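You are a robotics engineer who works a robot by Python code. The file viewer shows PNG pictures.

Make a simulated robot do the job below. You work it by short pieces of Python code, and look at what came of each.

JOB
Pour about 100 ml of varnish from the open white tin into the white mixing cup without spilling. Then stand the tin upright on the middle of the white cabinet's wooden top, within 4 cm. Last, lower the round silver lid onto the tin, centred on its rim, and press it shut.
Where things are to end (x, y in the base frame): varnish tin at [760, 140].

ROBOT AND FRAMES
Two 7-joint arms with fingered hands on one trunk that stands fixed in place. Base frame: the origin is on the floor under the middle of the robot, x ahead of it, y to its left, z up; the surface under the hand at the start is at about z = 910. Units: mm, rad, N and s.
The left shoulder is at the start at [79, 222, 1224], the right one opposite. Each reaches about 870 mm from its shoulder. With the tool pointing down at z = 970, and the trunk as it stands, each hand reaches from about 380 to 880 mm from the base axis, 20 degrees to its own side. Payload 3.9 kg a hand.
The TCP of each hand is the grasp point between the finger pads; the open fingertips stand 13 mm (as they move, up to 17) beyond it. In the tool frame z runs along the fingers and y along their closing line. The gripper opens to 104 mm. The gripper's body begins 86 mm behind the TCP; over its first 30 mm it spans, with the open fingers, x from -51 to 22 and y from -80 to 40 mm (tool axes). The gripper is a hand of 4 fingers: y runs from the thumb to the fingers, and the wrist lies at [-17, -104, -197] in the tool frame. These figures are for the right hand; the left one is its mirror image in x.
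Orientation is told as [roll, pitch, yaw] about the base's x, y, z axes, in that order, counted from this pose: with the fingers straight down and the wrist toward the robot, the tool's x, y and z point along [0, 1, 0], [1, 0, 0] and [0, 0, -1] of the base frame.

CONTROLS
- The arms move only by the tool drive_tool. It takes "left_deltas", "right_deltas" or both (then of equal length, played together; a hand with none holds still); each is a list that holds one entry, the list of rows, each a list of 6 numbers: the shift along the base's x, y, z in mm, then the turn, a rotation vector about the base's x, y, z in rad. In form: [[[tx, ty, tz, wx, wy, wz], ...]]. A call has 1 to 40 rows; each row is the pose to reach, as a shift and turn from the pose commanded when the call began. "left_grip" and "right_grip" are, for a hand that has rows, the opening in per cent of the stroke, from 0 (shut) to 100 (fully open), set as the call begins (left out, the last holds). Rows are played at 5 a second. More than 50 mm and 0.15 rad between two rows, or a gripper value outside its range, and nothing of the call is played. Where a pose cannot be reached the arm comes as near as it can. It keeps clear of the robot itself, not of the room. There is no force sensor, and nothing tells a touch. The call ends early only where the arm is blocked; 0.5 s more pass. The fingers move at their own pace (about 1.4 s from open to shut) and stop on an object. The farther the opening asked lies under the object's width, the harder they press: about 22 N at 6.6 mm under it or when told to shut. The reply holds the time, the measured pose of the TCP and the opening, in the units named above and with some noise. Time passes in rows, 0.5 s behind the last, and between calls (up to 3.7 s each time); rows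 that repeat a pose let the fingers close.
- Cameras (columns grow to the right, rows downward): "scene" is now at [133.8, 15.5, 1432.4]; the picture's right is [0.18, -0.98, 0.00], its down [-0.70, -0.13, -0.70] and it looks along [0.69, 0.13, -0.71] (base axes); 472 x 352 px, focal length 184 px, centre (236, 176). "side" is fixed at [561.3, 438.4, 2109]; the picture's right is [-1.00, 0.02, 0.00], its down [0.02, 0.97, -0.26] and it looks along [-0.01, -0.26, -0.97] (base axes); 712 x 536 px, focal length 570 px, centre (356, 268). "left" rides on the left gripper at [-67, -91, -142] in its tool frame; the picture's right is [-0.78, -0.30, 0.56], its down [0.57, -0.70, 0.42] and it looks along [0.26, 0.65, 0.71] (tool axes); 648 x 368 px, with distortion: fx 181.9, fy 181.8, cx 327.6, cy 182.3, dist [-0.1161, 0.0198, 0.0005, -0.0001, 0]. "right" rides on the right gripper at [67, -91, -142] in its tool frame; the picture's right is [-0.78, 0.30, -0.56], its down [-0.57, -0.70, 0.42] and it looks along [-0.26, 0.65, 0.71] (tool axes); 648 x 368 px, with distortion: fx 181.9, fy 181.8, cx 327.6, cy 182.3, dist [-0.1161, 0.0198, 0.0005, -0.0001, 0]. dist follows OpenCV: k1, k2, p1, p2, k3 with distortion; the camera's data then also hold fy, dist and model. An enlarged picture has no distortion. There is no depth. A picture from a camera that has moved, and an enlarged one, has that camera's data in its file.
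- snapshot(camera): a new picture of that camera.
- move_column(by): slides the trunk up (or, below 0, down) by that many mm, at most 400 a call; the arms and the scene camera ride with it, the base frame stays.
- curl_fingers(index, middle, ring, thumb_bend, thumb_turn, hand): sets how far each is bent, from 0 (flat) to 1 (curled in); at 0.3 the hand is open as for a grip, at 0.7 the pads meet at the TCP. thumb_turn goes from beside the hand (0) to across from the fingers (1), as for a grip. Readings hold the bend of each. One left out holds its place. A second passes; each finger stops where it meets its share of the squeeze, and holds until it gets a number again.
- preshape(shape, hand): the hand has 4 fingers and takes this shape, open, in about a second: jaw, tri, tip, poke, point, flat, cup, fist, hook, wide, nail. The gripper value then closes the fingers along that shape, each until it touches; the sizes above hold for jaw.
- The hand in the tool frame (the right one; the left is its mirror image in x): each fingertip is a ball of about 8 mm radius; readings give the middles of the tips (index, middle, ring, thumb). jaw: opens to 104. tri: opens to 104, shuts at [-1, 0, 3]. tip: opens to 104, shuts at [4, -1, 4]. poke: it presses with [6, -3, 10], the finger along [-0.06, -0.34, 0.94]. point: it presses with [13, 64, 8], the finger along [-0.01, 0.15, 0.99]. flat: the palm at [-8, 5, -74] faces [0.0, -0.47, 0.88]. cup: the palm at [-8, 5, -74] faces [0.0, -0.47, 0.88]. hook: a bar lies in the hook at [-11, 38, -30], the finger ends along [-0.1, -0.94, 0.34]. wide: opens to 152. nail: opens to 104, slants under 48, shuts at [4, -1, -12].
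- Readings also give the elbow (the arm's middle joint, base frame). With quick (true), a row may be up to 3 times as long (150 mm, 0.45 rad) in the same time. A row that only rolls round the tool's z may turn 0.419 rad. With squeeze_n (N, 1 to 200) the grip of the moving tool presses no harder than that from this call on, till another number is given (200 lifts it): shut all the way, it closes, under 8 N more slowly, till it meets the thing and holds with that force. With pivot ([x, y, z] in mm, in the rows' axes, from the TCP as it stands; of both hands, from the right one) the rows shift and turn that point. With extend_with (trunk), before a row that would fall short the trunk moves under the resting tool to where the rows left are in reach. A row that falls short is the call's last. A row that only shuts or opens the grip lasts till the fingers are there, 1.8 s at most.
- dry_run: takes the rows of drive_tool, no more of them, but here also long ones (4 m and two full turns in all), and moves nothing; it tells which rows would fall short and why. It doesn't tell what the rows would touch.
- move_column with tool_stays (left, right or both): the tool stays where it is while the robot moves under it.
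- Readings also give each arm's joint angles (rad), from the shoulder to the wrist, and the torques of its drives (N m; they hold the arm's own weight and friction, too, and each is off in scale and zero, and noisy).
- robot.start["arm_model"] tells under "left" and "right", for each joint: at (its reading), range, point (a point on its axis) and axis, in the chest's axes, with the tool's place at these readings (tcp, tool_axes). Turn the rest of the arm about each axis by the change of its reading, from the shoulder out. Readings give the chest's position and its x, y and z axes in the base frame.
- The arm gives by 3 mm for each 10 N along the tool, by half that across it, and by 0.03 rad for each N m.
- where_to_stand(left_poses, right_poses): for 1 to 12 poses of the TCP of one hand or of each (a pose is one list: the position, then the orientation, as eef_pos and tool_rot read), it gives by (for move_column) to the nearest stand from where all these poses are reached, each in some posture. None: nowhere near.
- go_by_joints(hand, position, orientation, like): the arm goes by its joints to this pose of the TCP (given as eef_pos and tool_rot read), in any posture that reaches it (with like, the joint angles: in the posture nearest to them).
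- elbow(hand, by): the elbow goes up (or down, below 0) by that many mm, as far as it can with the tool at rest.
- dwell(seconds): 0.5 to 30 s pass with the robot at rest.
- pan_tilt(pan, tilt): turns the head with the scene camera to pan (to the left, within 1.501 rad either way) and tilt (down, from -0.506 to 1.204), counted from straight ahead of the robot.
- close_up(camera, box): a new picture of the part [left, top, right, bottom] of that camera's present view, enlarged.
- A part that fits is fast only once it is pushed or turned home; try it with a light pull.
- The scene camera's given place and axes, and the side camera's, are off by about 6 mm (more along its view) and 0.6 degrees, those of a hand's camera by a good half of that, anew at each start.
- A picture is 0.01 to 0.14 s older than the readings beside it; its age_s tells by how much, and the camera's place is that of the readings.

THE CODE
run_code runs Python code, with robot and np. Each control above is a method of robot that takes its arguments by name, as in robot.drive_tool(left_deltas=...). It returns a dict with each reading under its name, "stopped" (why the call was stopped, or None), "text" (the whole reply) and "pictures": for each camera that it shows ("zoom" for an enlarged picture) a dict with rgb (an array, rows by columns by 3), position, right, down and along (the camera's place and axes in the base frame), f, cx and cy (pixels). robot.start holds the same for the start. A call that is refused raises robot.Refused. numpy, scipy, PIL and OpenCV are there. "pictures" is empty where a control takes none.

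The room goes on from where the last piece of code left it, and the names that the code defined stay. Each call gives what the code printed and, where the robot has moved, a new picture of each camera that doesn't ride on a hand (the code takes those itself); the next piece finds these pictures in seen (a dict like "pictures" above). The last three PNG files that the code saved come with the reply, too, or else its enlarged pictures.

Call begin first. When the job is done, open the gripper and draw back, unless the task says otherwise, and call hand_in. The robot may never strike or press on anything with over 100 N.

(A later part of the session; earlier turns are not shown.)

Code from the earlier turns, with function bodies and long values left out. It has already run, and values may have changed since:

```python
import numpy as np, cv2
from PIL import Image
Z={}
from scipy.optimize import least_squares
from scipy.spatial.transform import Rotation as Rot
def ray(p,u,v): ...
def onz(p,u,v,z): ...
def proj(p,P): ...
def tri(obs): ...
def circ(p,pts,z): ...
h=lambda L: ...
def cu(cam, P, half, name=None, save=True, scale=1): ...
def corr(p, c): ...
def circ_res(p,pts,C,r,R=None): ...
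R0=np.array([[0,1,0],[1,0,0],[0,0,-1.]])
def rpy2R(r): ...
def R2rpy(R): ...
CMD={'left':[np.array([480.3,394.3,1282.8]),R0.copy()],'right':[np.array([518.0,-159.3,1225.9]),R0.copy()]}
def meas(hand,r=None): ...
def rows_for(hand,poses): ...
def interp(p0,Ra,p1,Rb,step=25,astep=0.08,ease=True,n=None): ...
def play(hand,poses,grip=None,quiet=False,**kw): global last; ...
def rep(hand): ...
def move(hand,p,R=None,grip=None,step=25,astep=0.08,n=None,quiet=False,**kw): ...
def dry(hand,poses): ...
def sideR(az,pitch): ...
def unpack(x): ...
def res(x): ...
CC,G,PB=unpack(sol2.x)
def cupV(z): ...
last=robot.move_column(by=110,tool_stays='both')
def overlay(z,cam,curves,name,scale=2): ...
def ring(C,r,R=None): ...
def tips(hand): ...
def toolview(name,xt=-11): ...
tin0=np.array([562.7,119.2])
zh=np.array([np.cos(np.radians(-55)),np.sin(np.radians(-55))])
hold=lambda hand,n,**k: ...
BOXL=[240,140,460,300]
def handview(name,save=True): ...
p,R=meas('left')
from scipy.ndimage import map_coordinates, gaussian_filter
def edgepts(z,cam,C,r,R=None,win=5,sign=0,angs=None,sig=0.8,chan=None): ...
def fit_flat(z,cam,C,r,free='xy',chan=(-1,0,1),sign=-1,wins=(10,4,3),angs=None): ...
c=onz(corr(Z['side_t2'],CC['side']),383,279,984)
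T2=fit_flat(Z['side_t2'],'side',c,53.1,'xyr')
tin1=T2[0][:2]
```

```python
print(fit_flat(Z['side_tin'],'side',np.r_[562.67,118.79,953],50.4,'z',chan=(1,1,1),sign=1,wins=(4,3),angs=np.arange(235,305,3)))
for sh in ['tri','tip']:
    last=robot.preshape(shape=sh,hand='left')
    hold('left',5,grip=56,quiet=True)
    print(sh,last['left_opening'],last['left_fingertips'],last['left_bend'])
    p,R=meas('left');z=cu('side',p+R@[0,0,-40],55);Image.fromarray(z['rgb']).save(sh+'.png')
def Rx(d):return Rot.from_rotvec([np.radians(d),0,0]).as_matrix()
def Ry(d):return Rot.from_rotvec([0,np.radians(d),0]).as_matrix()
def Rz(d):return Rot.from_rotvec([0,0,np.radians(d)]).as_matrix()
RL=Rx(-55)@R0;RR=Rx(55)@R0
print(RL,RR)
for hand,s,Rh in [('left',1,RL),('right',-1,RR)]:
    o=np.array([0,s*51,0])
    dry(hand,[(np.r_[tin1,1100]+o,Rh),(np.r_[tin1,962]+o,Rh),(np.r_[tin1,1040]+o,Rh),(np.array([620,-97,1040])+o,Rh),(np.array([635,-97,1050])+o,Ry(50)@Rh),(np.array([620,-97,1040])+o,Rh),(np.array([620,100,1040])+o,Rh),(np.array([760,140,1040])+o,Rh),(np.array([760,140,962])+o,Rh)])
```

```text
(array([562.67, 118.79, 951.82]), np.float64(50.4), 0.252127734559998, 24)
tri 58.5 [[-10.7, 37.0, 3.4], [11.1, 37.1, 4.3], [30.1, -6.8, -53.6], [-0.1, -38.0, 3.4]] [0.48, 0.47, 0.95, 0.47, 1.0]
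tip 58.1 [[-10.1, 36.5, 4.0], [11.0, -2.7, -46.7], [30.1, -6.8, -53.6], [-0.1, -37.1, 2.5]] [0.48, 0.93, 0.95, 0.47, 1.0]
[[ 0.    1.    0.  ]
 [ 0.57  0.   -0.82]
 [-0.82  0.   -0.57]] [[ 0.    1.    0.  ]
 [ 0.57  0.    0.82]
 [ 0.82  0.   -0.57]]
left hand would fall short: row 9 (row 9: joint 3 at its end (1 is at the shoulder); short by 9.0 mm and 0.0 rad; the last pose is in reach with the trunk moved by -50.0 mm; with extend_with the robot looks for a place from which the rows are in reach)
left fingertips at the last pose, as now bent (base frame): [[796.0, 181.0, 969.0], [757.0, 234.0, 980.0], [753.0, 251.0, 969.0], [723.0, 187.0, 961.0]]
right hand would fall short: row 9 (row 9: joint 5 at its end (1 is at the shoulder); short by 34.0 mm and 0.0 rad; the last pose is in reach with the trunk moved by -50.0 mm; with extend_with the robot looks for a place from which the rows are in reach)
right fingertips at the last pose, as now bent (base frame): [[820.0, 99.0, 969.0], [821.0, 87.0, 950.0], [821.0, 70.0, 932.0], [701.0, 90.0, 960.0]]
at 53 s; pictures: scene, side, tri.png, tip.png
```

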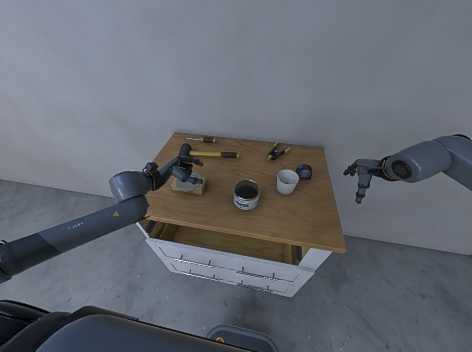

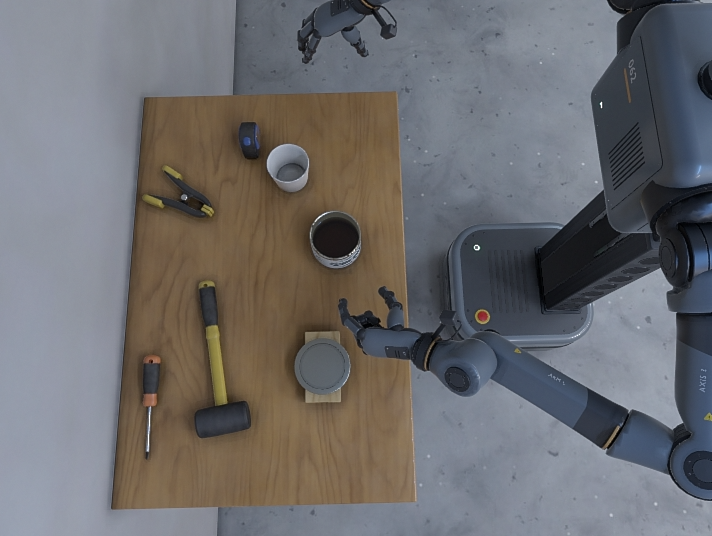

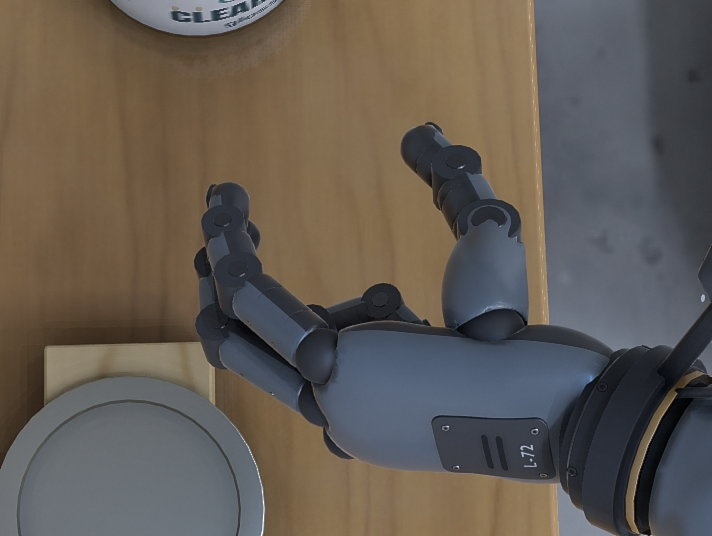

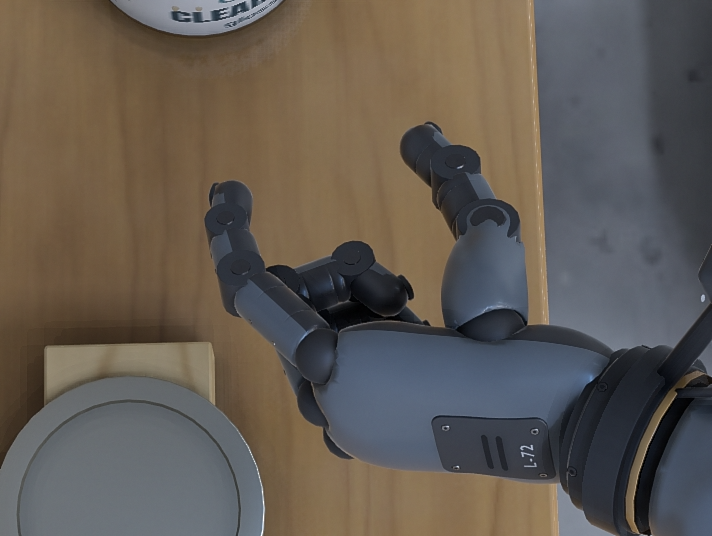

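```python
last=robot.preshape(shape='tip',hand='right')
hold('right',5,grip=56,quiet=True);print(last['right_fingertips'],last['left_fingertips'])
last=robot.move_column(by=-95,tool_stays='both');print(last['stopped'],last['chest position'])
def vframe(hand,pitch):
    t=np.array(last[hand+'_fingertips']);u=t[0]-t[3];half=np.linalg.norm(u)/2;u/=2*half;m=(t[0]+t[3])/2
    w=np.array([0,0,1.]);w-=u*(w@u);w/=np.linalg.norm(w)
    A=np.c_[np.cross(u,w),u,w]   # V frame in tool
    s=1 if hand=='left' else -1
    return (Rx(-s*(90-pitch))@R0)@A.T,m,half
VF={h_:vframe(h_,35) for h_ in ['left','right']}
print(VF)
def vpose(hand,c,Rt,d):
    Rh,m,half=VF[hand];s=1 if hand=='left' else -1
    R=Rt@Rh
    return np.array(c,float)+Rt@np.array([0,s*d,0])-R@m+OFF[hand],R
OFF={'left':np.zeros(3),'right':np.zeros(3)}
def play2(L,Rr,quiet=False,**kw):
    global last
    for i in range(0,len(L),40):
        last=robot.drive_tool(left_deltas=[rows_for('left',L[i:i+40])],right_deltas=[rows_for('right',Rr[i:i+40])],**kw)
        if last['stopped']:
            print('STOPPED',last['stopped']);print(last['text'])
            for h_ in CMD:CMD[h_]=list(meas(h_))
            return False
        CMD['left']=list(L[i:i+40][-1]);CMD['right']=list(Rr[i:i+40][-1])
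    if not quiet: rep('left');rep('right')
    return True
def dry2(L,Rr):
    print(robot.dry_run(left_deltas=[rows_for('left',L)],right_deltas=[rows_for('right',Rr)])['text'])
I3=np.eye(3)
way=[(np.r_[tin1,1080],I3,85),(np.r_[tin1,953],I3,70),(np.r_[tin1,953],I3,43),(np.r_[tin1,1040],I3,43),([620,-97,1040],I3,43),([635,-97,1050],Ry(52),43),([620,-97,1040],I3,43),([620,100,1040],I3,43),([760,140,1030],I3,43),([760,140,953],I3,43),([760,140,953],I3,70),([760,140,1080],I3,70)]
dry2([vpose('left',*w) for w in way],[vpose('right',*w) for w in way])
```

```text
[[9.8, 36.0, 4.1], [-11.5, -2.7, -45.0], [-29.6, -6.5, -53.8], [-0.4, -37.2, 3.1]] [[-10.1, 36.5, 4.0], [11.0, -2.7, -46.7], [30.1, -6.8, -53.6], [-0.1, -37.1, 2.5]]
None [0.4, -0.9, 1237.1]
{'left': (array([[-0.13,  0.99,  0.02],
       [ 0.57,  0.09, -0.82],
       [-0.81, -0.1 , -0.57]]), array([-5.1 , -0.3 ,  3.25]), np.float64(37.14569288625533)), 'right': (array([[ 0.14,  0.99,  0.01],
       [ 0.57, -0.09,  0.82],
       [ 0.81, -0.11, -0.57]]), array([ 4.7, -0.6,  3.6]), np.float64(36.95700204291469))}
every row is in reach
left fingertips at the last pose, as now bent (base frame): [[797.0, 209.0, 1081.0], [754.0, 258.0, 1096.0], [747.0, 275.0, 1086.0], [723.0, 209.0, 1080.0]]
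right fingertips at the last pose, as now bent (base frame): [[798.0, 71.0, 1079.0], [756.0, 22.0, 1094.0], [749.0, 5.0, 1084.0], [723.0, 71.0, 1079.0]]
at 58 s; pictures: scene, side
```

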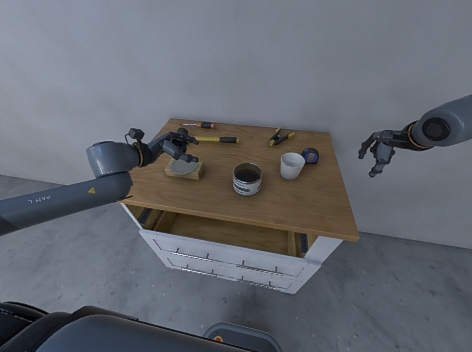

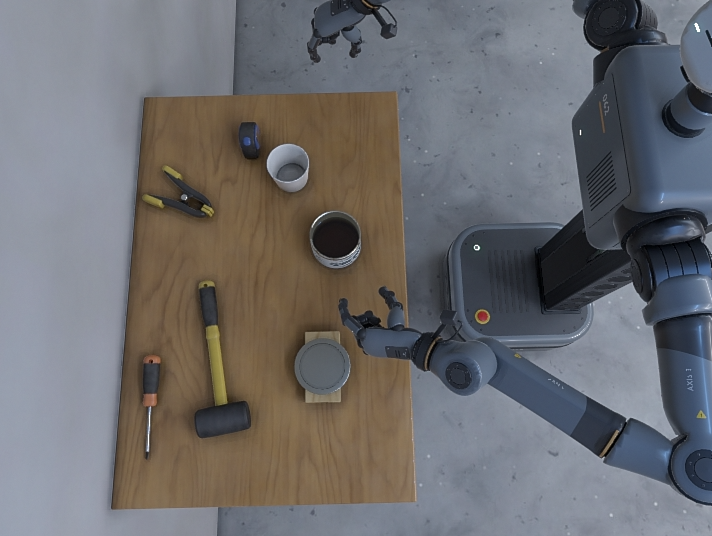

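```python
ST={'c':np.r_[tin1,1090.],'R':I3.copy(),'d':85.}
a=vpose('left',ST['c'],I3,85);b=vpose('right',ST['c'],I3,85)
play2(interp(*CMD['left'],*a,n=22),interp(*CMD['right'],*b,n=22))
def vmeas(pr=True):
    tl=tips('left')[[0,3]];tr=tips('right')[[0,3]];P=np.r_[tl,tr]
    c=P.mean(0);ey=tl.mean(0)-tr.mean(0);gap=np.linalg.norm(ey);ey/=gap
    ex=(tl[0]+tr[0]-tl[1]-tr[1]);ex-=ey*(ex@ey);ex/=np.linalg.norm(ex);Rm=np.c_[ex,ey,np.cross(ex,ey)]
    if pr: print('t',last['t'],'c',c,'dc',c-ST['c'],'half gap %.1f (cmd %.1f)'%(gap/2,ST['d']),'rot',np.degrees(Rot.from_matrix(Rm).as_rotvec()),'chest z',last['chest position'][2])
    return c,Rm,gap/2
def vmove(c=None,R=None,d=None,step=12,astep=0.04,n=None,tail=0,pr=True):
    c=ST['c'] if c is None else np.array(c,float);R=ST['R'] if R is None else R;d=ST['d'] if d is None else d
    if n is None: n=int(np.ceil(1.5*max(np.linalg.norm(c-ST['c'])/step,abs(d-ST['d'])/step,Rot.from_matrix(R@ST['R'].T).magnitude()/astep,1)))
    ps=interp(ST['c'],ST['R'],c,R,n=n);s=np.arange(1,n+1)/n;ds=ST['d']+(d-ST['d'])*s*s*(3-2*s)
    W=[(p,Rr,dd) for (p,Rr),dd in zip(ps,ds)];W+=[W[-1]]*tail
    ok=play2([vpose('left',*w) for w in W],[vpose('right',*w) for w in W],quiet=True)
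    ST.update(c=c,R=R,d=d)
    if pr:vmeas()
    return ok
vmove(d=48)
for c,ang in [([605,10,1080],0),([615,-50,1070],0),([620,-97,1070],0),([622,-97,1070],15),([625,-97,1070],30),([630,-97,1070],40),([632,-97,1070],50),([625,-97,1070],30),([620,-97,1070],0),([690,20,1070],0),([760,140,1060],0),([760,140,1000],0),([760,140,1070],0),(np.r_[tin1,1070],0)]:
    if not vmove(c,Ry(ang)):break
    print('   ',np.array(last['left_joint angles']),np.array(last['right_joint angles']),last['left_elbow'],last['right_elbow'])
    if ang==50: Image.fromarray(robot.snapshot(camera='side')['pictures']['side']['rgb']).save('a.png')
    if c[2]==1000: Image.fromarray(robot.snapshot(camera='side')['pictures']['side']['rgb']).save('b.png')
```

```text
left t 63.2 pos [ 596.8  156.2 1088.2] err [-0.25 -0.43  0.51] roterr(deg) [-0.18 -0.19  0.06] open 58.1 q [ 0.85  1.53 -0.97  2.11  1.49 -0.36  1.32] elbow [189.0, 492.1, 1253.5]
right t 63.2 pos [ 597.4  -22.8 1088.2] err [0.   1.81 0.02] roterr(deg) [-0.12  0.04 -0.  ] open 58.8 q [ 0.71  0.96 -0.58  1.76 -1.85  0.77 -1.99] elbow [257.2, -425.5, 1132.3]
t 64.7 c [ 598.78   65.75 1089.17] dc [ 1.27 -0.31 -0.83] half gap 46.4 (cmd 48.0) rot [ 0.57 -0.11  0.15] chest z 1238.4
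t 66.7 c [ 605.73    9.25 1078.62] dc [ 0.73 -0.75 -1.38] half gap 47.7 (cmd 48.0) rot [ 1.33 -0.12  0.68] chest z 1238.4
    [ 0.82  1.23 -0.96  2.09  0.94 -0.51  1.73] [ 0.66  0.96 -0.56  1.72 -1.8   0.74 -2.09] [235.3, 463.8, 1192.1] [246.9, -431.5, 1126.5]
t 68.8 c [ 615.33  -50.46 1070.6 ] dc [ 0.33 -0.46  0.6 ] half gap 46.8 (cmd 48.0) rot [ 1.47 -0.03  0.33] chest z 1238.4
    [ 0.85  1.01 -0.98  2.01  0.78 -0.62  1.82] [ 0.56  1.02 -0.48  1.65 -1.61  0.73 -2.33] [272.1, 425.9, 1160.2] [221.8, -453.0, 1125.3]
t 70.2 c [ 619.78  -97.21 1069.86] dc [-0.22 -0.21 -0.14] half gap 47.7 (cmd 48.0) rot [ 1.25 -0.03  1.71] chest z 1239.4
    [ 0.89  0.87 -1.02  1.94  0.68 -0.69  1.88] [ 0.49  1.05 -0.41  1.59 -1.48  0.76 -2.5 ] [296.8, 392.9, 1146.3] [206.2, -458.2, 1127.6]
t 72.9 c [ 622.57  -97.75 1068.93] dc [ 0.57 -0.75 -1.07] half gap 47.6 (cmd 48.0) rot [ 1.2  15.02  1.14] chest z 1237.6
    [ 1.04  0.88 -1.03  1.86  1.11 -0.8   1.79] [ 0.65  1.05 -0.5   1.47 -1.44  0.99 -2.35] [316.3, 383.6, 1178.7] [234.5, -449.5, 1142.3]
t 75.2 c [ 626.68  -98.2  1069.2 ] dc [ 1.68 -1.2  -0.8 ] half gap 47.0 (cmd 48.0) rot [ 1.33 30.04 -0.24] chest z 1237.6
    [ 1.12  0.81 -0.99  1.7   1.45 -0.98  1.69] [ 0.81  0.99 -0.59  1.29 -1.39  1.23 -2.25] [334.3, 362.5, 1186.4] [268.1, -429.9, 1157.8]
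t 77.0 c [ 629.55  -97.95 1070.15] dc [-0.45 -0.95  0.15] half gap 46.1 (cmd 48.0) rot [-0.07 40.1   1.44] chest z 1237.6
    [ 1.17  0.74 -0.96  1.54  1.61 -1.11  1.65] [ 0.92  0.93 -0.65  1.11 -1.36  1.39 -2.22] [344.6, 342.1, 1195.4] [295.2, -406.2, 1166.6]
t 78.8 c [ 631.62  -97.1  1069.86] dc [-0.38 -0.1  -0.14] half gap 47.0 (cmd 48.0) rot [ 1.34 49.85  1.24] chest z 1237.6
    [ 1.21  0.67 -0.94  1.38  1.74 -1.25  1.62] [ 1.    0.86 -0.7   0.95 -1.33  1.53 -2.19] [356.6, 320.2, 1198.5] [317.9, -388.6, 1173.2]
t 81.8 c [ 626.42  -97.26 1068.2 ] dc [ 1.42 -0.26 -1.8 ] half gap 47.6 (cmd 48.0) rot [ 0.41 30.18  0.71] chest z 1239.4
    [ 1.13  0.81 -0.99  1.69  1.45 -0.97  1.69] [ 0.81  0.99 -0.59  1.28 -1.38  1.23 -2.26] [335.3, 359.4, 1190.7] [269.2, -429.6, 1156.1]
t 86.0 c [ 620.71  -97.1  1070.4 ] dc [ 0.71 -0.1   0.4 ] half gap 47.7 (cmd 48.0) rot [1.45 0.04 1.52] chest z 1236.7
    [ 0.92  0.89 -1.03  1.94  0.7  -0.67  1.89] [ 0.5   1.06 -0.42  1.59 -1.47  0.76 -2.5 ] [298.2, 393.5, 1149.7] [207.4, -456.2, 1125.5]
t 90.1 c [ 690.56   18.7  1069.4 ] dc [ 0.56 -1.3  -0.6 ] half gap 47.2 (cmd 48.0) rot [1.34 0.05 0.75] chest z 1237.3
    [ 1.03  1.08 -1.08  1.74  1.29 -0.47  1.4 ] [ 0.84  0.78 -0.64  1.33 -1.69  0.73 -2.33] [287.7, 427.5, 1201.1] [297.8, -380.0, 1124.4]
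t 94.1 c [ 760.36  140.55 1059.35] dc [ 0.36  0.55 -0.65] half gap 47.5 (cmd 48.0) rot [ 0.79  0.09 -0.34] chest z 1235.7
    [ 1.04  0.99 -0.89  1.23  1.89 -0.69  0.62] [ 1.13  0.37 -0.73  0.78 -1.72  0.65 -2.44] [301.6, 406.4, 1193.8] [358.4, -253.0, 1148.4]
t 96.1 c [761.01 139.8  999.75] dc [ 1.01 -0.2  -0.25] half gap 45.5 (cmd 48.0) rot [1.21 0.08 0.46] chest z 1235.7
    [ 0.97  0.9  -0.87  1.14  1.9  -0.65  0.5 ] [ 1.06  0.3  -0.71  0.67 -1.66  0.57 -2.61] [305.0, 395.5, 1167.1] [349.7, -238.3, 1123.0]
t 98.2 c [ 760.92  138.95 1069.65] dc [ 0.92 -1.05 -0.35] half gap 47.2 (cmd 48.0) rot [1.64 0.06 1.79] chest z 1235.1
    [ 1.05  0.99 -0.89  1.24  1.88 -0.69  0.64] [ 1.14  0.38 -0.71  0.79 -1.74  0.67 -2.42] [300.5, 409.3, 1199.5] [359.1, -250.6, 1152.1]
t 103.3 c [ 597.51   65.84 1068.8 ] dc [ 0.01 -0.21 -1.2 ] half gap 46.8 (cmd 48.0) rot [1.6  0.08 0.45] chest z 1227.9
    [ 0.89  1.44 -1.06  2.12  1.19 -0.36  1.57] [ 0.8   0.92 -0.7   1.74 -1.95  0.73 -1.87] [207.2, 487.1, 1231.9] [275.5, -409.4, 1129.2]
at 103 s; pictures: scene, side, a.png, b.png
```

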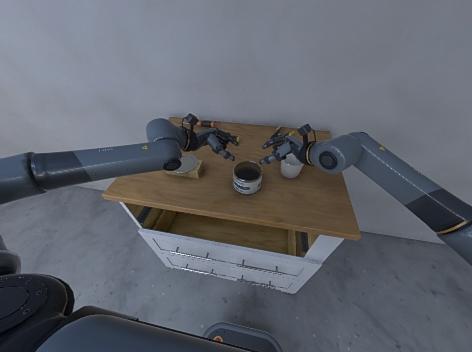

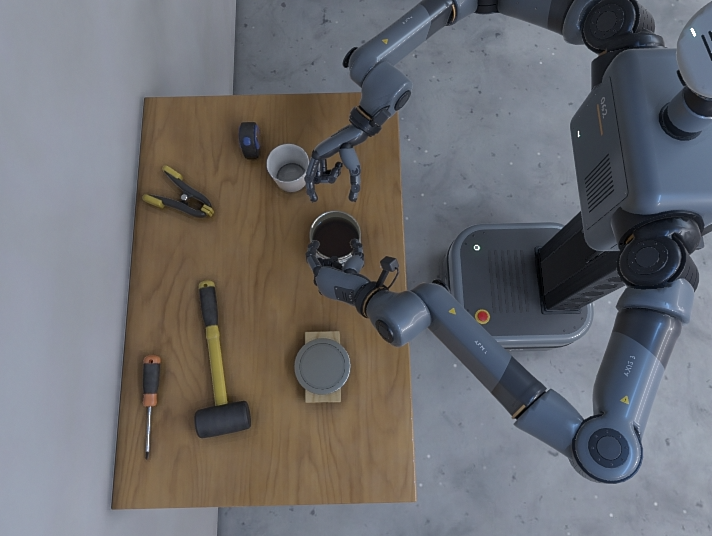

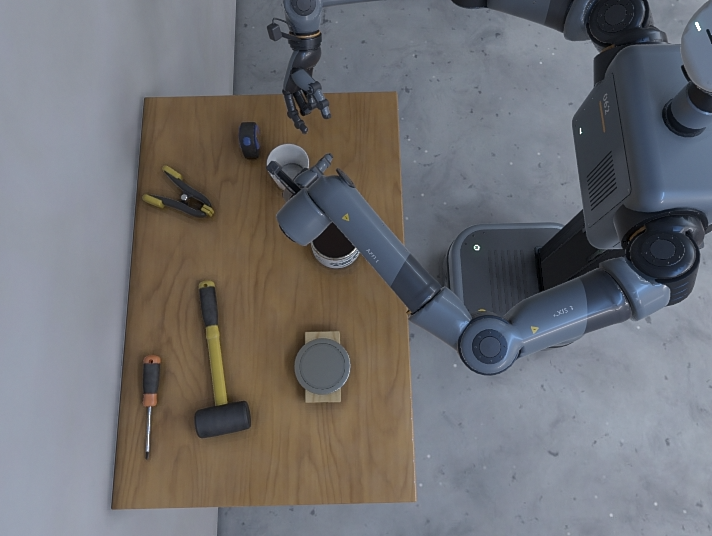

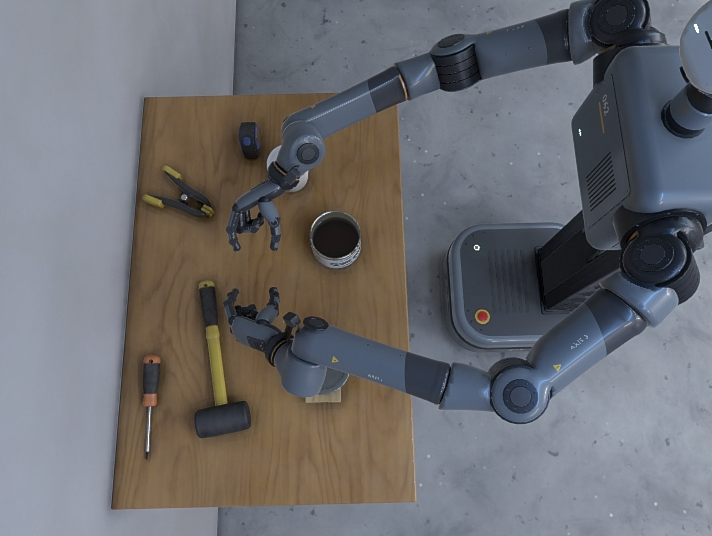

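```python
vmove(d=66)
vmove(np.r_[tin1,954],step=15)
vmove(d=54,step=4)
for d in [51,49,47,45,43]:
    vmove(d=d,n=2,tail=1)
    print('    ',last['left_fingertips'][0],last['left_fingertips'][3],last['right_fingertips'][0],last['right_fingertips'][3], meas('left')[0]-CMD['left'][0],meas('right')[0]-CMD['right'][0])
z=cu('side',np.r_[tin1,970],62,'side_c0')
z=cu('scene',np.r_[tin1,955],32,'scene_c0',scale=2)
```

```text
t 104.4 c [ 598.46   67.   1069.1 ] dc [ 0.96  0.94 -0.9 ] half gap 65.4 (cmd 66.0) rot [0.53 0.08 0.36] chest z 1227.9
t 107.2 c [597.21  67.04 953.45] dc [-0.29  0.99 -0.55] half gap 65.8 (cmd 66.0) rot [ 0.74  0.09 -0.03] chest z 1227.9
t 108.6 c [597.81  66.3  953.3 ] dc [ 0.31  0.24 -0.7 ] half gap 53.3 (cmd 54.0) rot [0.54 0.11 0.61] chest z 1227.9
t 109.5 c [597.91  65.55 954.85] dc [ 0.4  -0.51  0.85] half gap 50.3 (cmd 51.0) rot [0.86 0.02 0.19] chest z 1227.9
     [-10.1, 36.5, 4.0] [-0.1, -37.1, 2.5] [9.8, 36.0, 4.1] [-0.4, -37.2, 3.1] [ 0.25 -1.23  1.61] [0.6  0.21 0.12]
t 110.2 c [598.46  66.45 953.95] dc [ 0.95  0.39 -0.05] half gap 48.8 (cmd 49.0) rot [0.77 0.02 0.73] chest z 1227.9
     [-10.1, 36.5, 4.0] [-0.1, -37.1, 2.5] [9.8, 36.0, 4.1] [-0.4, -37.2, 3.1] [0.35 0.17 0.61] [ 1.6   0.61 -0.68]
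t 111.0 c [598.51  66.54 953.4 ] dc [ 1.01  0.49 -0.6 ] half gap 47.2 (cmd 47.0) rot [0.37 0.12 0.2 ] chest z 1227.9
     [-10.1, 36.5, 4.0] [-0.1, -37.1, 2.5] [9.8, 36.0, 4.1] [-0.4, -37.2, 3.1] [ 0.85  0.67 -0.29] [ 1.2   0.31 -0.88]
t 112.0 c [597.88  66.31 953.28] dc [ 0.38  0.26 -0.72] half gap 45.0 (cmd 45.0) rot [-0.03 -0.24  0.37] chest z 1227.9
     [-10.1, 36.5, 4.0] [0.0, -37.6, 2.6] [10.2, 34.0, 4.1] [-0.5, -36.7, 3.4] [ 0.35  0.27 -0.69] [ 1.4   0.01 -0.78]
t 113.1 c [597.74  65.51 953.03] dc [ 0.24 -0.55 -0.97] half gap 45.2 (cmd 43.0) rot [ 0.35 -0.78  0.78] chest z 1227.9
     [-10.1, 36.5, 4.0] [0.2, -38.4, 3.0] [10.2, 34.0, 4.1] [-2.0, -36.7, 2.8] [ 0.25  1.87 -0.49] [ 1.7  -2.39 -0.88]
at 113 s; pictures: scene, side, side_c0.png, scene_c0.png
```

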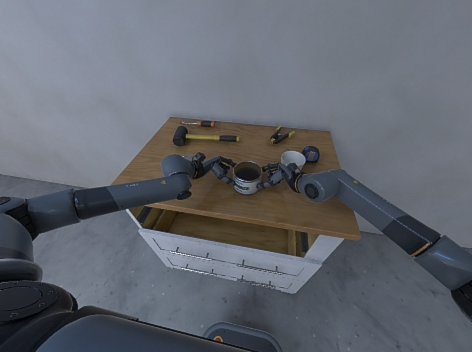

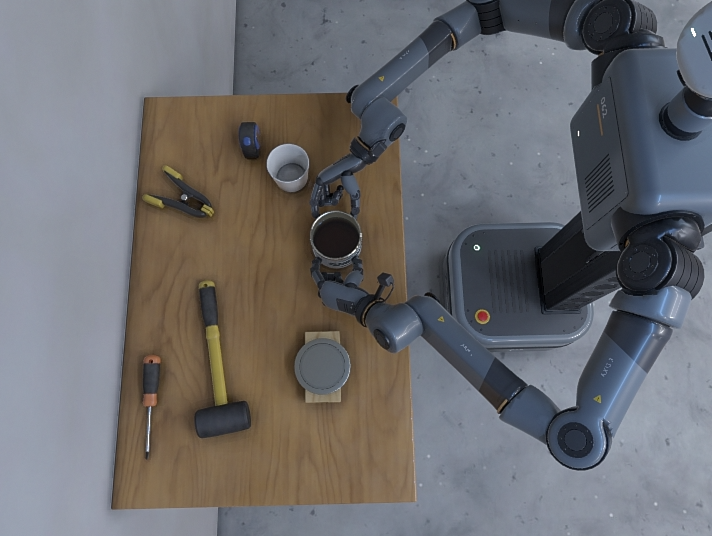

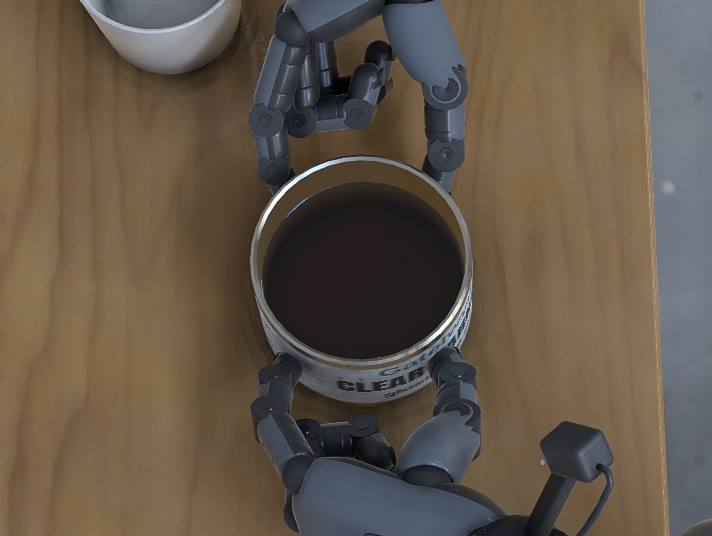

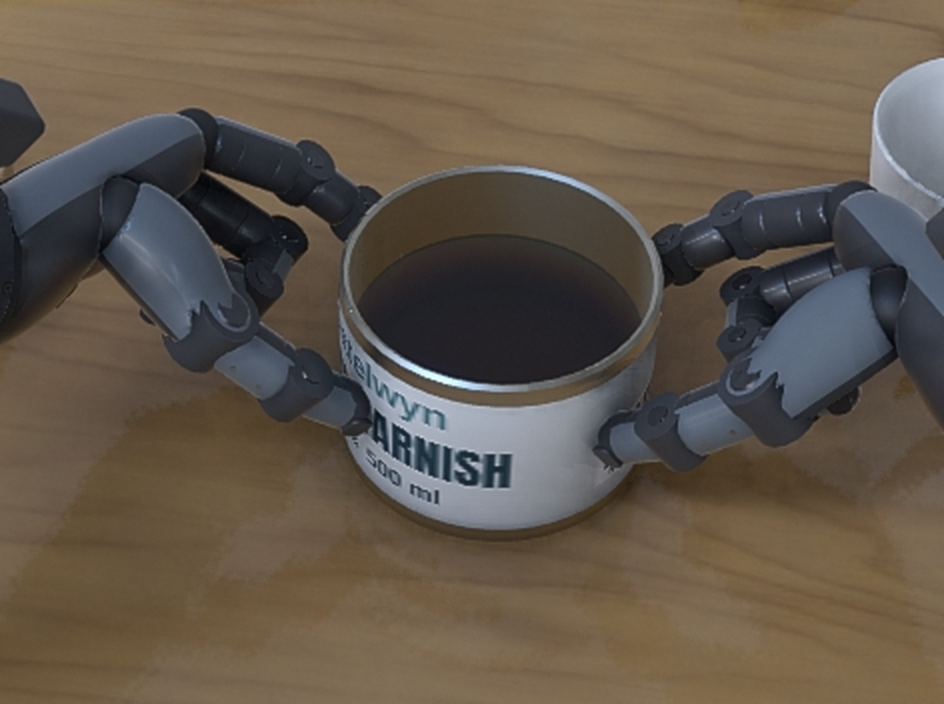

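```python
def fing(): print('    ',last['left_fingertips'][0],last['left_fingertips'][3],last['right_fingertips'][0],last['right_fingertips'][3], meas('left')[0]-CMD['left'][0],meas('right')[0]-CMD['right'][0],np.degrees(Rot.from_matrix(meas('left')[1]@CMD['left'][1].T).as_rotvec()),np.degrees(Rot.from_matrix(meas('right')[1]@CMD['right'][1].T).as_rotvec()))
for d in [41.5,40]:
    vmove(d=d,n=2,tail=2);fing()
def hv(hand,name,save=True):
    box=[250,120,470,280] if hand=='left' else [178,120,398,280]
    z=robot.close_up(camera=hand,box=box)['pictures']['zoom'];z['tool']=meas(hand);Z[name]=z
    if save: Image.fromarray(z['rgb']).save(name+'.png')
    return z
a0=hv('left','left_v0',False);b0=hv('right','right_v0',False)
vmove(ST['c']+[0,0,6],n=6,tail=5);fing()
a1=hv('left','left_v1',False);b1=hv('right','right_v1',False)
Image.fromarray(np.vstack([np.hstack([a0['rgb'],b0['rgb']]),np.hstack([a1['rgb'],b1['rgb']])])).save('a.png')
z=cu('scene',np.r_[tin1,955],32,'scene_c1',scale=2)
```

```text
t 115.1 c [599.12  65.41 952.91] dc [ 1.62 -0.65 -1.09] half gap 44.4 (cmd 41.5) rot [ 0.07 -1.13  0.94] chest z 1227.9
     [-10.1, 36.5, 4.0] [2.2, -38.2, 3.4] [10.0, 34.5, 3.6] [-1.8, -37.6, 2.0] [1.55 2.07 0.11] [ 3.4  -2.69 -1.18] [0.16 0.48 0.14] [-0.31 -0.18  0.13]
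t 116.1 c [599.13  65.45 953.37] dc [ 1.62 -0.61 -0.63] half gap 43.9 (cmd 40.0) rot [-0.37 -0.63  1.21] chest z 1227.9
     [-9.7, 36.7, 4.1] [1.0, -38.3, 3.3] [10.0, 34.5, 3.6] [-1.8, -37.6, 2.0] [ 1.25  3.27 -0.09] [ 3.6  -3.59 -0.38] [0.17 0.36 0.25] [-0.31 -0.18  0.13]
t 118.4 c [598.55  65.4  957.56] dc [ 1.05 -0.66 -2.44] half gap 45.2 (cmd 40.0) rot [ 1.18 -0.2   0.12] chest z 1227.9
     [-9.7, 36.7, 4.1] [1.3, -36.5, 2.1] [9.8, 36.5, 4.7] [-2.5, -38.1, 2.3] [ 0.65  3.87 -0.79] [ 1.5  -5.19 -2.58] [0.34 0.38 0.18] [-0.16  0.21  0.12]
at 118 s; pictures: scene, side, a.png, scene_c1.png
```

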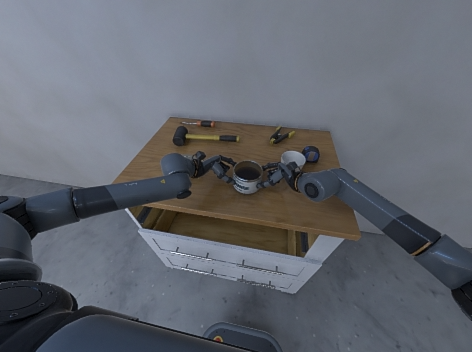

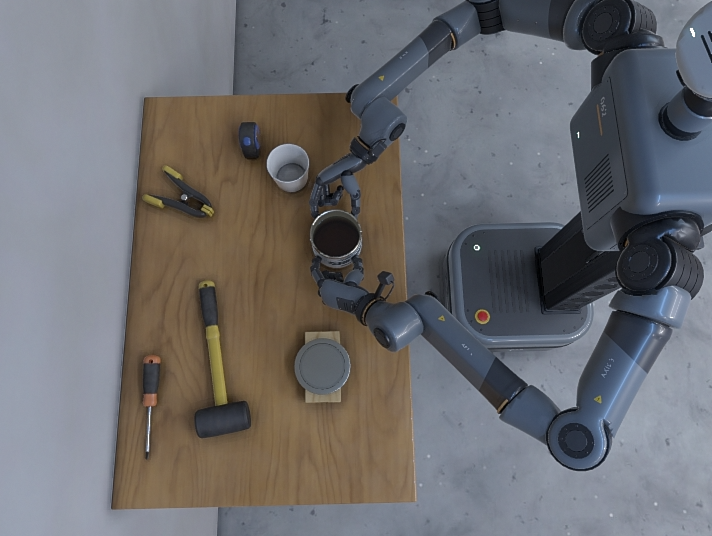

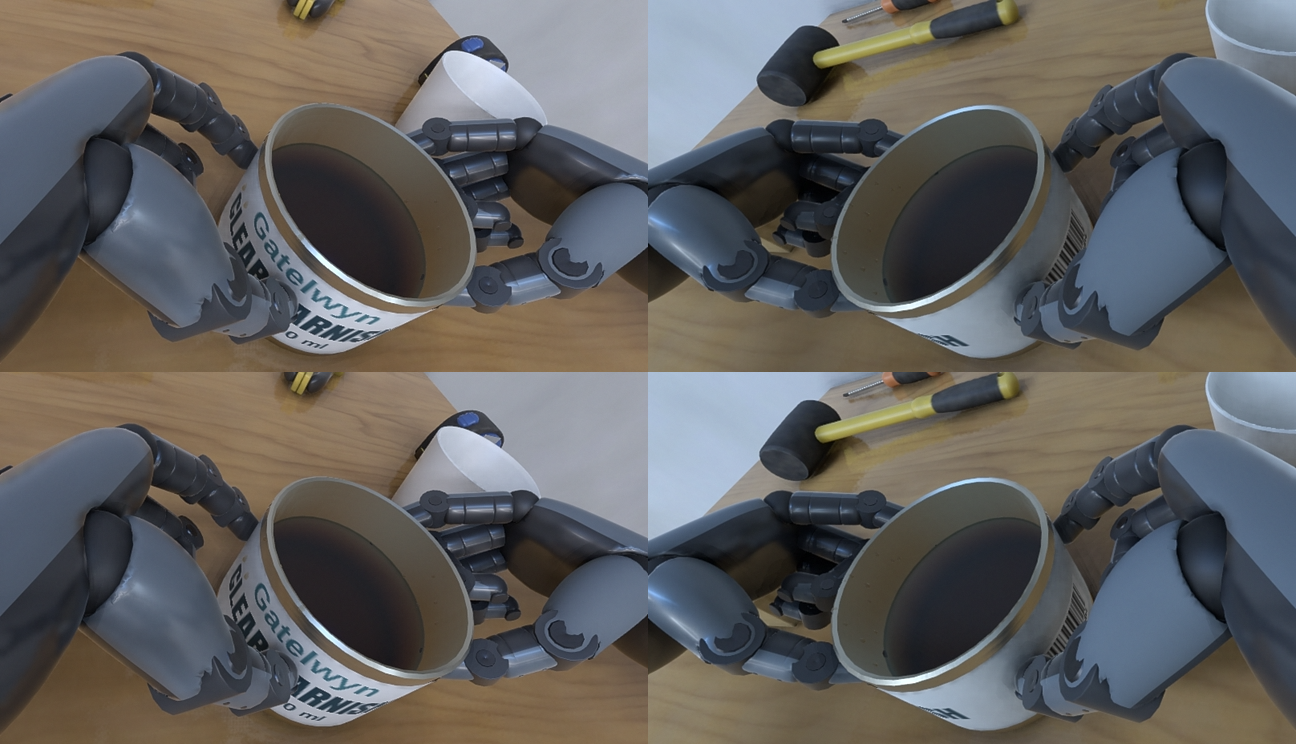

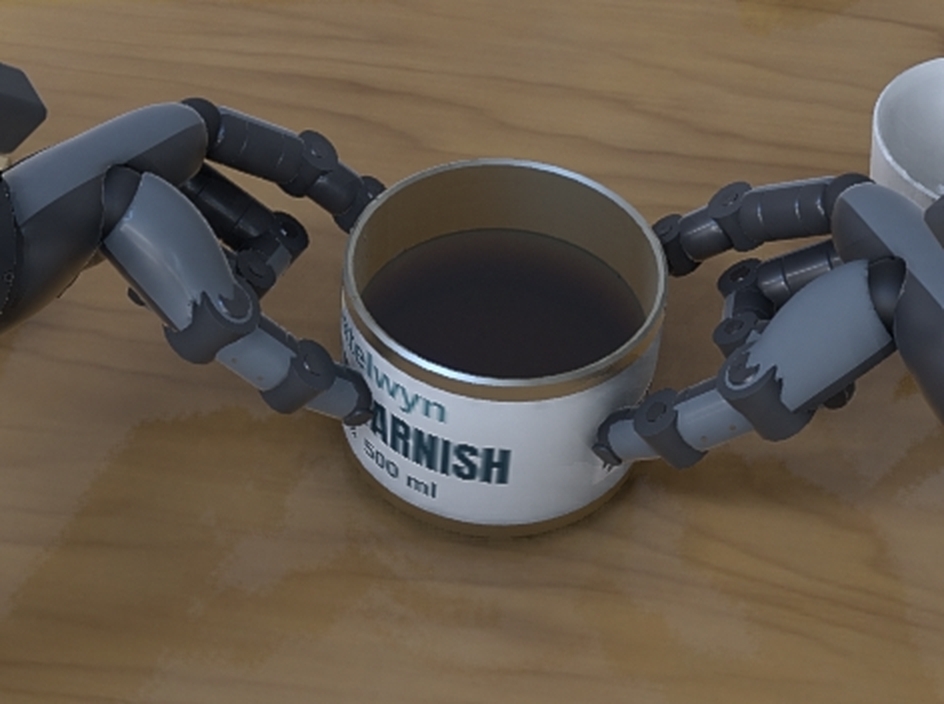

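```python
from scipy.optimize import minimize
def gradimg(z,sig):
    im=z['rgb'].astype(np.float32)
    gx=np.stack([gaussian_filter(im[...,k],sig,order=(0,1)) for k in range(3)],-1);gy=np.stack([gaussian_filter(im[...,k],sig,order=(1,0)) for k in range(3)],-1)
    return gx,gy
THs=np.radians(np.arange(0,360,3))
def score(q,g,C,R,r):
    L=np.c_[r*np.cos(THs),r*np.sin(THs),0*THs]@R.T+C
    uv=proj(q,L);t=np.roll(uv,-1,0)-np.roll(uv,1,0);n=np.c_[t[:,1],-t[:,0]];n/=np.linalg.norm(n,axis=1)[:,None]
    m=(uv-0.5).astype(np.float32)
    co=[m[:,1],m[:,0]]
    v=np.stack([map_coordinates(g[0][...,k],co,order=1)*n[:,0]+map_coordinates(g[1][...,k],co,order=1)*n[:,1] for k in range(3)],-1)
    return np.sqrt(np.linalg.norm(v,axis=1)+1e-3).mean()
def fit_tin(views,C0,R0_,sigs=(3,1.5,0.9)):
    qs=[corr(z,CC[c]) for z,c in views];x=np.zeros(5)
    def pose(x): return C0+R0_@x[:3],R0_@Rot.from_rotvec([x[3]/50,x[4]/50,0]).as_matrix()
    for sg in sigs:
        gs=[gradimg(z,sg) for z,c in views]
        def f(x):
            C,R=pose(x)
            return -sum(score(q,g,C-R[:,2]*1,R,52.9)+score(q,g,C-R[:,2]*0.5,R,49.9) for q,g in zip(qs,gs))
        r=minimize(f,x,method='Nelder-Mead',options=dict(initial_simplex=np.vstack([x,x+np.eye(5)*sg*0.6]),xatol=0.02,fatol=1e-4));x=r.x
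    return pose(x)
REL={'c':np.array([0,0,31.]),'R':I3.copy()}
def tinpose(name=None,pr=True,upd=True):
    a=hv('left','left_v',False);b=hv('right','right_v',False)
    C,R=fit_tin([(a,'left'),(b,'right')],ST['c']+ST['R']@REL['c'],ST['R']@REL['R'])
    rc=ST['R'].T@(C-ST['c']);rR=ST['R'].T@R
    if upd: REL.update(c=rc,R=rR)
    cm,Rm,g=vmeas(False);ax=R[:,2]
    if pr: print('rim',C,'tilt fwd %.1f left %.1f'%(np.degrees(np.arctan2(ax[0],ax[2])),np.degrees(np.arcsin(ax[1]))),'| rel cmd',rc,'rel tips',Rm.T@(C-cm),np.degrees((Rm.T@ax)[:2]),'gap %.1f'%g)
    if name:
        ims=[]
        for z,c in [(a,'left'),(b,'right')]:
            im=z['rgb'].copy();uv=proj(corr(z,CC[c]),ring(C-ax,52.9,R))[::10]
            for u in uv: cv2.circle(im,(int(u[0]),int(u[1])),1,(255,0,0),-1)
            ims.append(im)
        Image.fromarray(np.hstack(ims)).save(name)
    return C,R
C,R=fit_tin([(a0,'left'),(b0,'right')],np.r_[tin1,985],I3);print('on table',C,np.degrees(R[:2,2]))
tinpose()
vmove(ST['c']+[0,0,10],n=6,tail=2);tinpose()
last=robot.dwell(seconds=15);vmeas();fing();tinpose('a.png')
```

```text
on table [593.3   67.08 987.34] [ 0.47 -1.18]
rim [594.95  65.9  991.13] tilt fwd 1.9 left -1.3 | rel cmd [-2.56 -0.15 31.13] rel tips [-3.49  1.21 33.56] [ 2.09 -0.12] gap 45.2
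t 120.5 c [598.2   66.3  965.71] dc [ 0.7   0.24 -4.29] half gap 43.7 (cmd 40.0) rot [ 0.82 -0.65  1.28] chest z 1229.8
rim [ 592.99   66.77 1000.68] tilt fwd 1.1 left -2.0 | rel cmd [-4.52  0.71 30.68] rel tips [-4.8   1.08 35.01] [ 1.71 -1.25] gap 43.7
t 135.5 c [598.46  66.07 965.65] dc [ 0.95  0.01 -4.35] half gap 43.5 (cmd 40.0) rot [ 0.88 -0.81  0.95] chest z 1229.8
     [-9.7, 36.7, 4.1] [1.0, -37.4, 3.3] [9.8, 36.5, 4.7] [-4.2, -37.8, 1.7] [ 0.35  3.47 -2.79] [ 2.   -2.09 -3.68] [0.34 0.38 0.06] [-0.23  0.05  0.07]
rim [ 593.26   66.53 1000.9 ] tilt fwd 1.4 left -2.4 | rel cmd [-4.25  0.48 30.9 ] rel tips [-4.69  1.09 35.3 ] [ 2.17 -1.57] gap 43.5
at 135 s; pictures: scene, side, a.png
```

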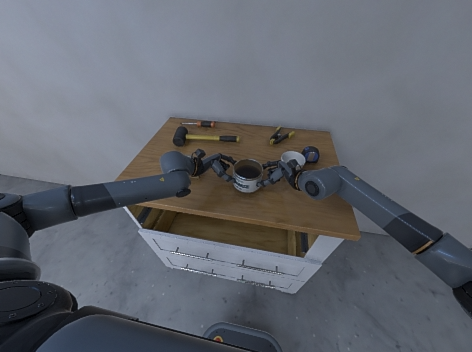

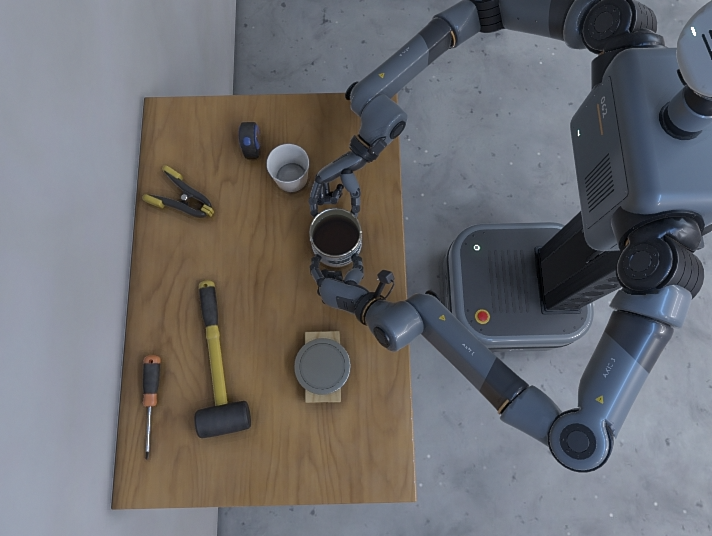

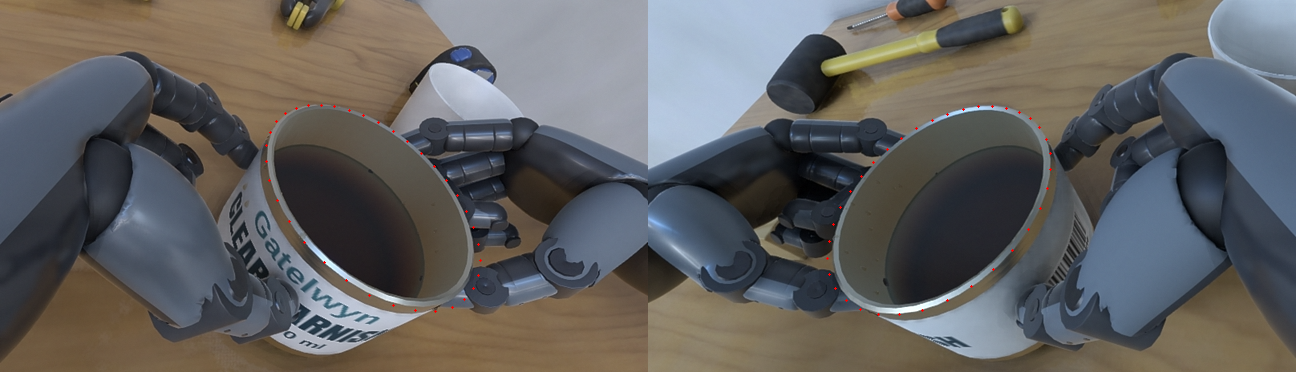

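```python
def ov2(a,b,C,R,name,extra=None):
    ims=[]
    for z,c,x0 in [(a,'left',200),(b,'right',138)]:
        im=cv2.resize(z['rgb'],None,fx=2,fy=2,interpolation=cv2.INTER_CUBIC)
        for L,col in [(ring(C-R[:,2],52.9,R)[::6],(255,0,0)),(ring(C-R[:,2]*.5,49.9,R)[::6],(0,255,0))]+(extra or []):
            for u in proj(corr(z,CC[c]),L)*2: cv2.circle(im,(int(u[0]),int(u[1])),1,col,-1)
        ims.append(im[120:,2*x0:2*x0+620])
    Image.fromarray(np.hstack(ims)).save(name)
ov2(a0,b0,np.r_[tin1,985],I3,'a.png')
for z,c in [(a0,'left'),(b0,'right')]:
    print(c,fit_tin([(z,c)],np.r_[tin1,985],I3,sigs=(1.2,0.9)))
print(fit_flat(Z['side_c0'],'side',np.r_[tin1,984],52.85,'xy',wins=(4,3)))
```

```text
left (array([597.47,  64.16, 984.01]), array([[ 1.,  0., -0.],
       [ 0.,  1.,  0.],
       [ 0., -0.,  1.]]))
right (array([593.43,  64.92, 986.25]), array([[ 1.  ,  0.  ,  0.04],
       [ 0.  ,  1.  , -0.02],
       [-0.04,  0.02,  1.  ]]))
(array([596.6 ,  66.22, 984.  ]), np.float64(52.85), 0.34285785738870417, 65)
at 135 s; pictures: a.png
```

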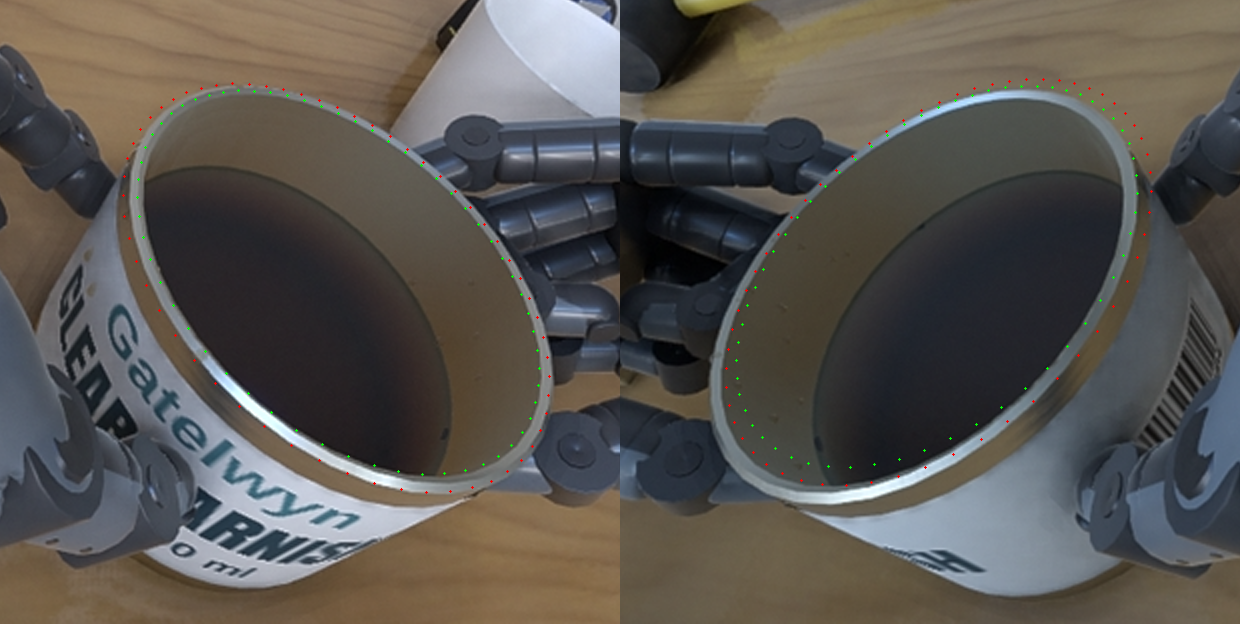

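```python
rng=np.random.default_rng(0)
def fit1(z,cam,C0,R0_,fixR=False,nst=8,spread=2.0,cc=None):
    q=corr(z,(cc or CC)[cam]);g=gradimg(z,0.9);g2=gradimg(z,1.6)
    def pose(x):
        w=[0,0,0] if fixR else [x[3]/50,x[4]/50,0]
        return C0+R0_@x[:3],R0_@Rot.from_rotvec(w).as_matrix()
    def f(x,g):
        C,R=pose(x);return -(score(q,g,C-R[:,2]*1,R,52.9)+score(q,g,C-R[:,2]*0.5,R,49.9))
    n=3 if fixR else 5;best=None
    for k in range(nst):
        x=rng.normal(size=n)*spread*(k>0)*np.r_[1,1,1,.5,.5][:n]
        for gg,s in [(g2,1.0),(g,0.4)]:
            r=minimize(f,x,args=(gg,),method='Nelder-Mead',options=dict(initial_simplex=np.vstack([x,x+np.eye(n)*s]),xatol=0.03,fatol=1e-3));x=r.x
        if best is None or r.fun<best.fun:best=r
    return (*pose(best.x),-best.fun)
Ctrue=np.array([596.8,66.2,985.])
CN={k:v.copy() for k,v in CC.items()}
for z,c in [(a0,'left'),(b0,'right')]:
    C,R,s=fit1(z,c,Ctrue,I3,nst=16);print(c,'free',C,np.degrees(R[:2,2]),s)
    C,R,s=fit1(z,c,Ctrue,I3,fixR=True,nst=16);print(c,C,s)
    CN[c][:3]+=np.c_[z['right'],z['down'],z['along']].T@(Ctrue-C)
print(CN)
CC_far=CC;CC=CN
def tinpose(name=None,pr=True,upd=True):
    a=hv('left','left_v',False);b=hv('right','right_v',False)
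    F=[fit1(z,c,ST['c']+ST['R']@REL['c'],ST['R']@REL['R'],nst=6,spread=1.5) for z,c in [(a,'left'),(b,'right')]]
    C=(F[0][0]+F[1][0])/2;R=Rot.from_matrix([F[0][1],F[1][1]]).mean().as_matrix()
    rc=ST['R'].T@(C-ST['c']);rR=ST['R'].T@R
    if upd: REL.update(c=rc,R=rR)
    cm,Rm,g=vmeas(False);ax=R[:,2]
    tl=lambda R:np.degrees(np.arctan2(R[0,2],R[2,2]))
    if pr: print('rim',C,'tilt fwd %.1f (%.1f %.1f) left %.1f'%(tl(R),tl(F[0][1]),tl(F[1][1]),np.degrees(np.arcsin(ax[1]))),'dLR',F[0][0]-F[1][0],'| rel tips',Rm.T@(C-cm),np.degrees((Rm.T@ax)[:2]),'gap %.1f'%g,'sc %.2f %.2f'%(F[0][2],F[1][2]))
    if name: ov2(a,b,C,R,name)
    return C,R
REL.update(c=np.array([-1,0,28.]),R=I3.copy())
tinpose('a.png')
```

```text
left free [597.48  64.15 984.  ] [-0.28  0.26] 11.61924978121915
left [597.25  64.57 984.43] 11.450239698236382
right free [594.11  68.81 984.55] [ 0.04 -0.32] 12.45033538907895
right [593.99  68.61 984.76] 12.336754274632042
{'side': array([-2.5 , -1.69, 10.38, -0.  ,  0.  ,  0.01]), 'scene': array([ -5.12,   0.19, -10.2 ,  -0.01,  -0.01,   0.01]), 'left': array([-2.56, -0.56, -0.53, -0.  , -0.  ,  0.  ]), 'right': array([ 3.39, -1.02,  2.02, -0.01,  0.  ,  0.  ])}
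rim [596.72  65.13 998.24] tilt fwd 0.1 (-0.2 0.3) left -1.8 dLR [-1.23 -0.16 -1.68] | rel tips [-1.29 -0.41 32.62] [ 0.86 -0.94] gap 43.5 sc 10.93 12.17
at 135 s; pictures: a.png
```

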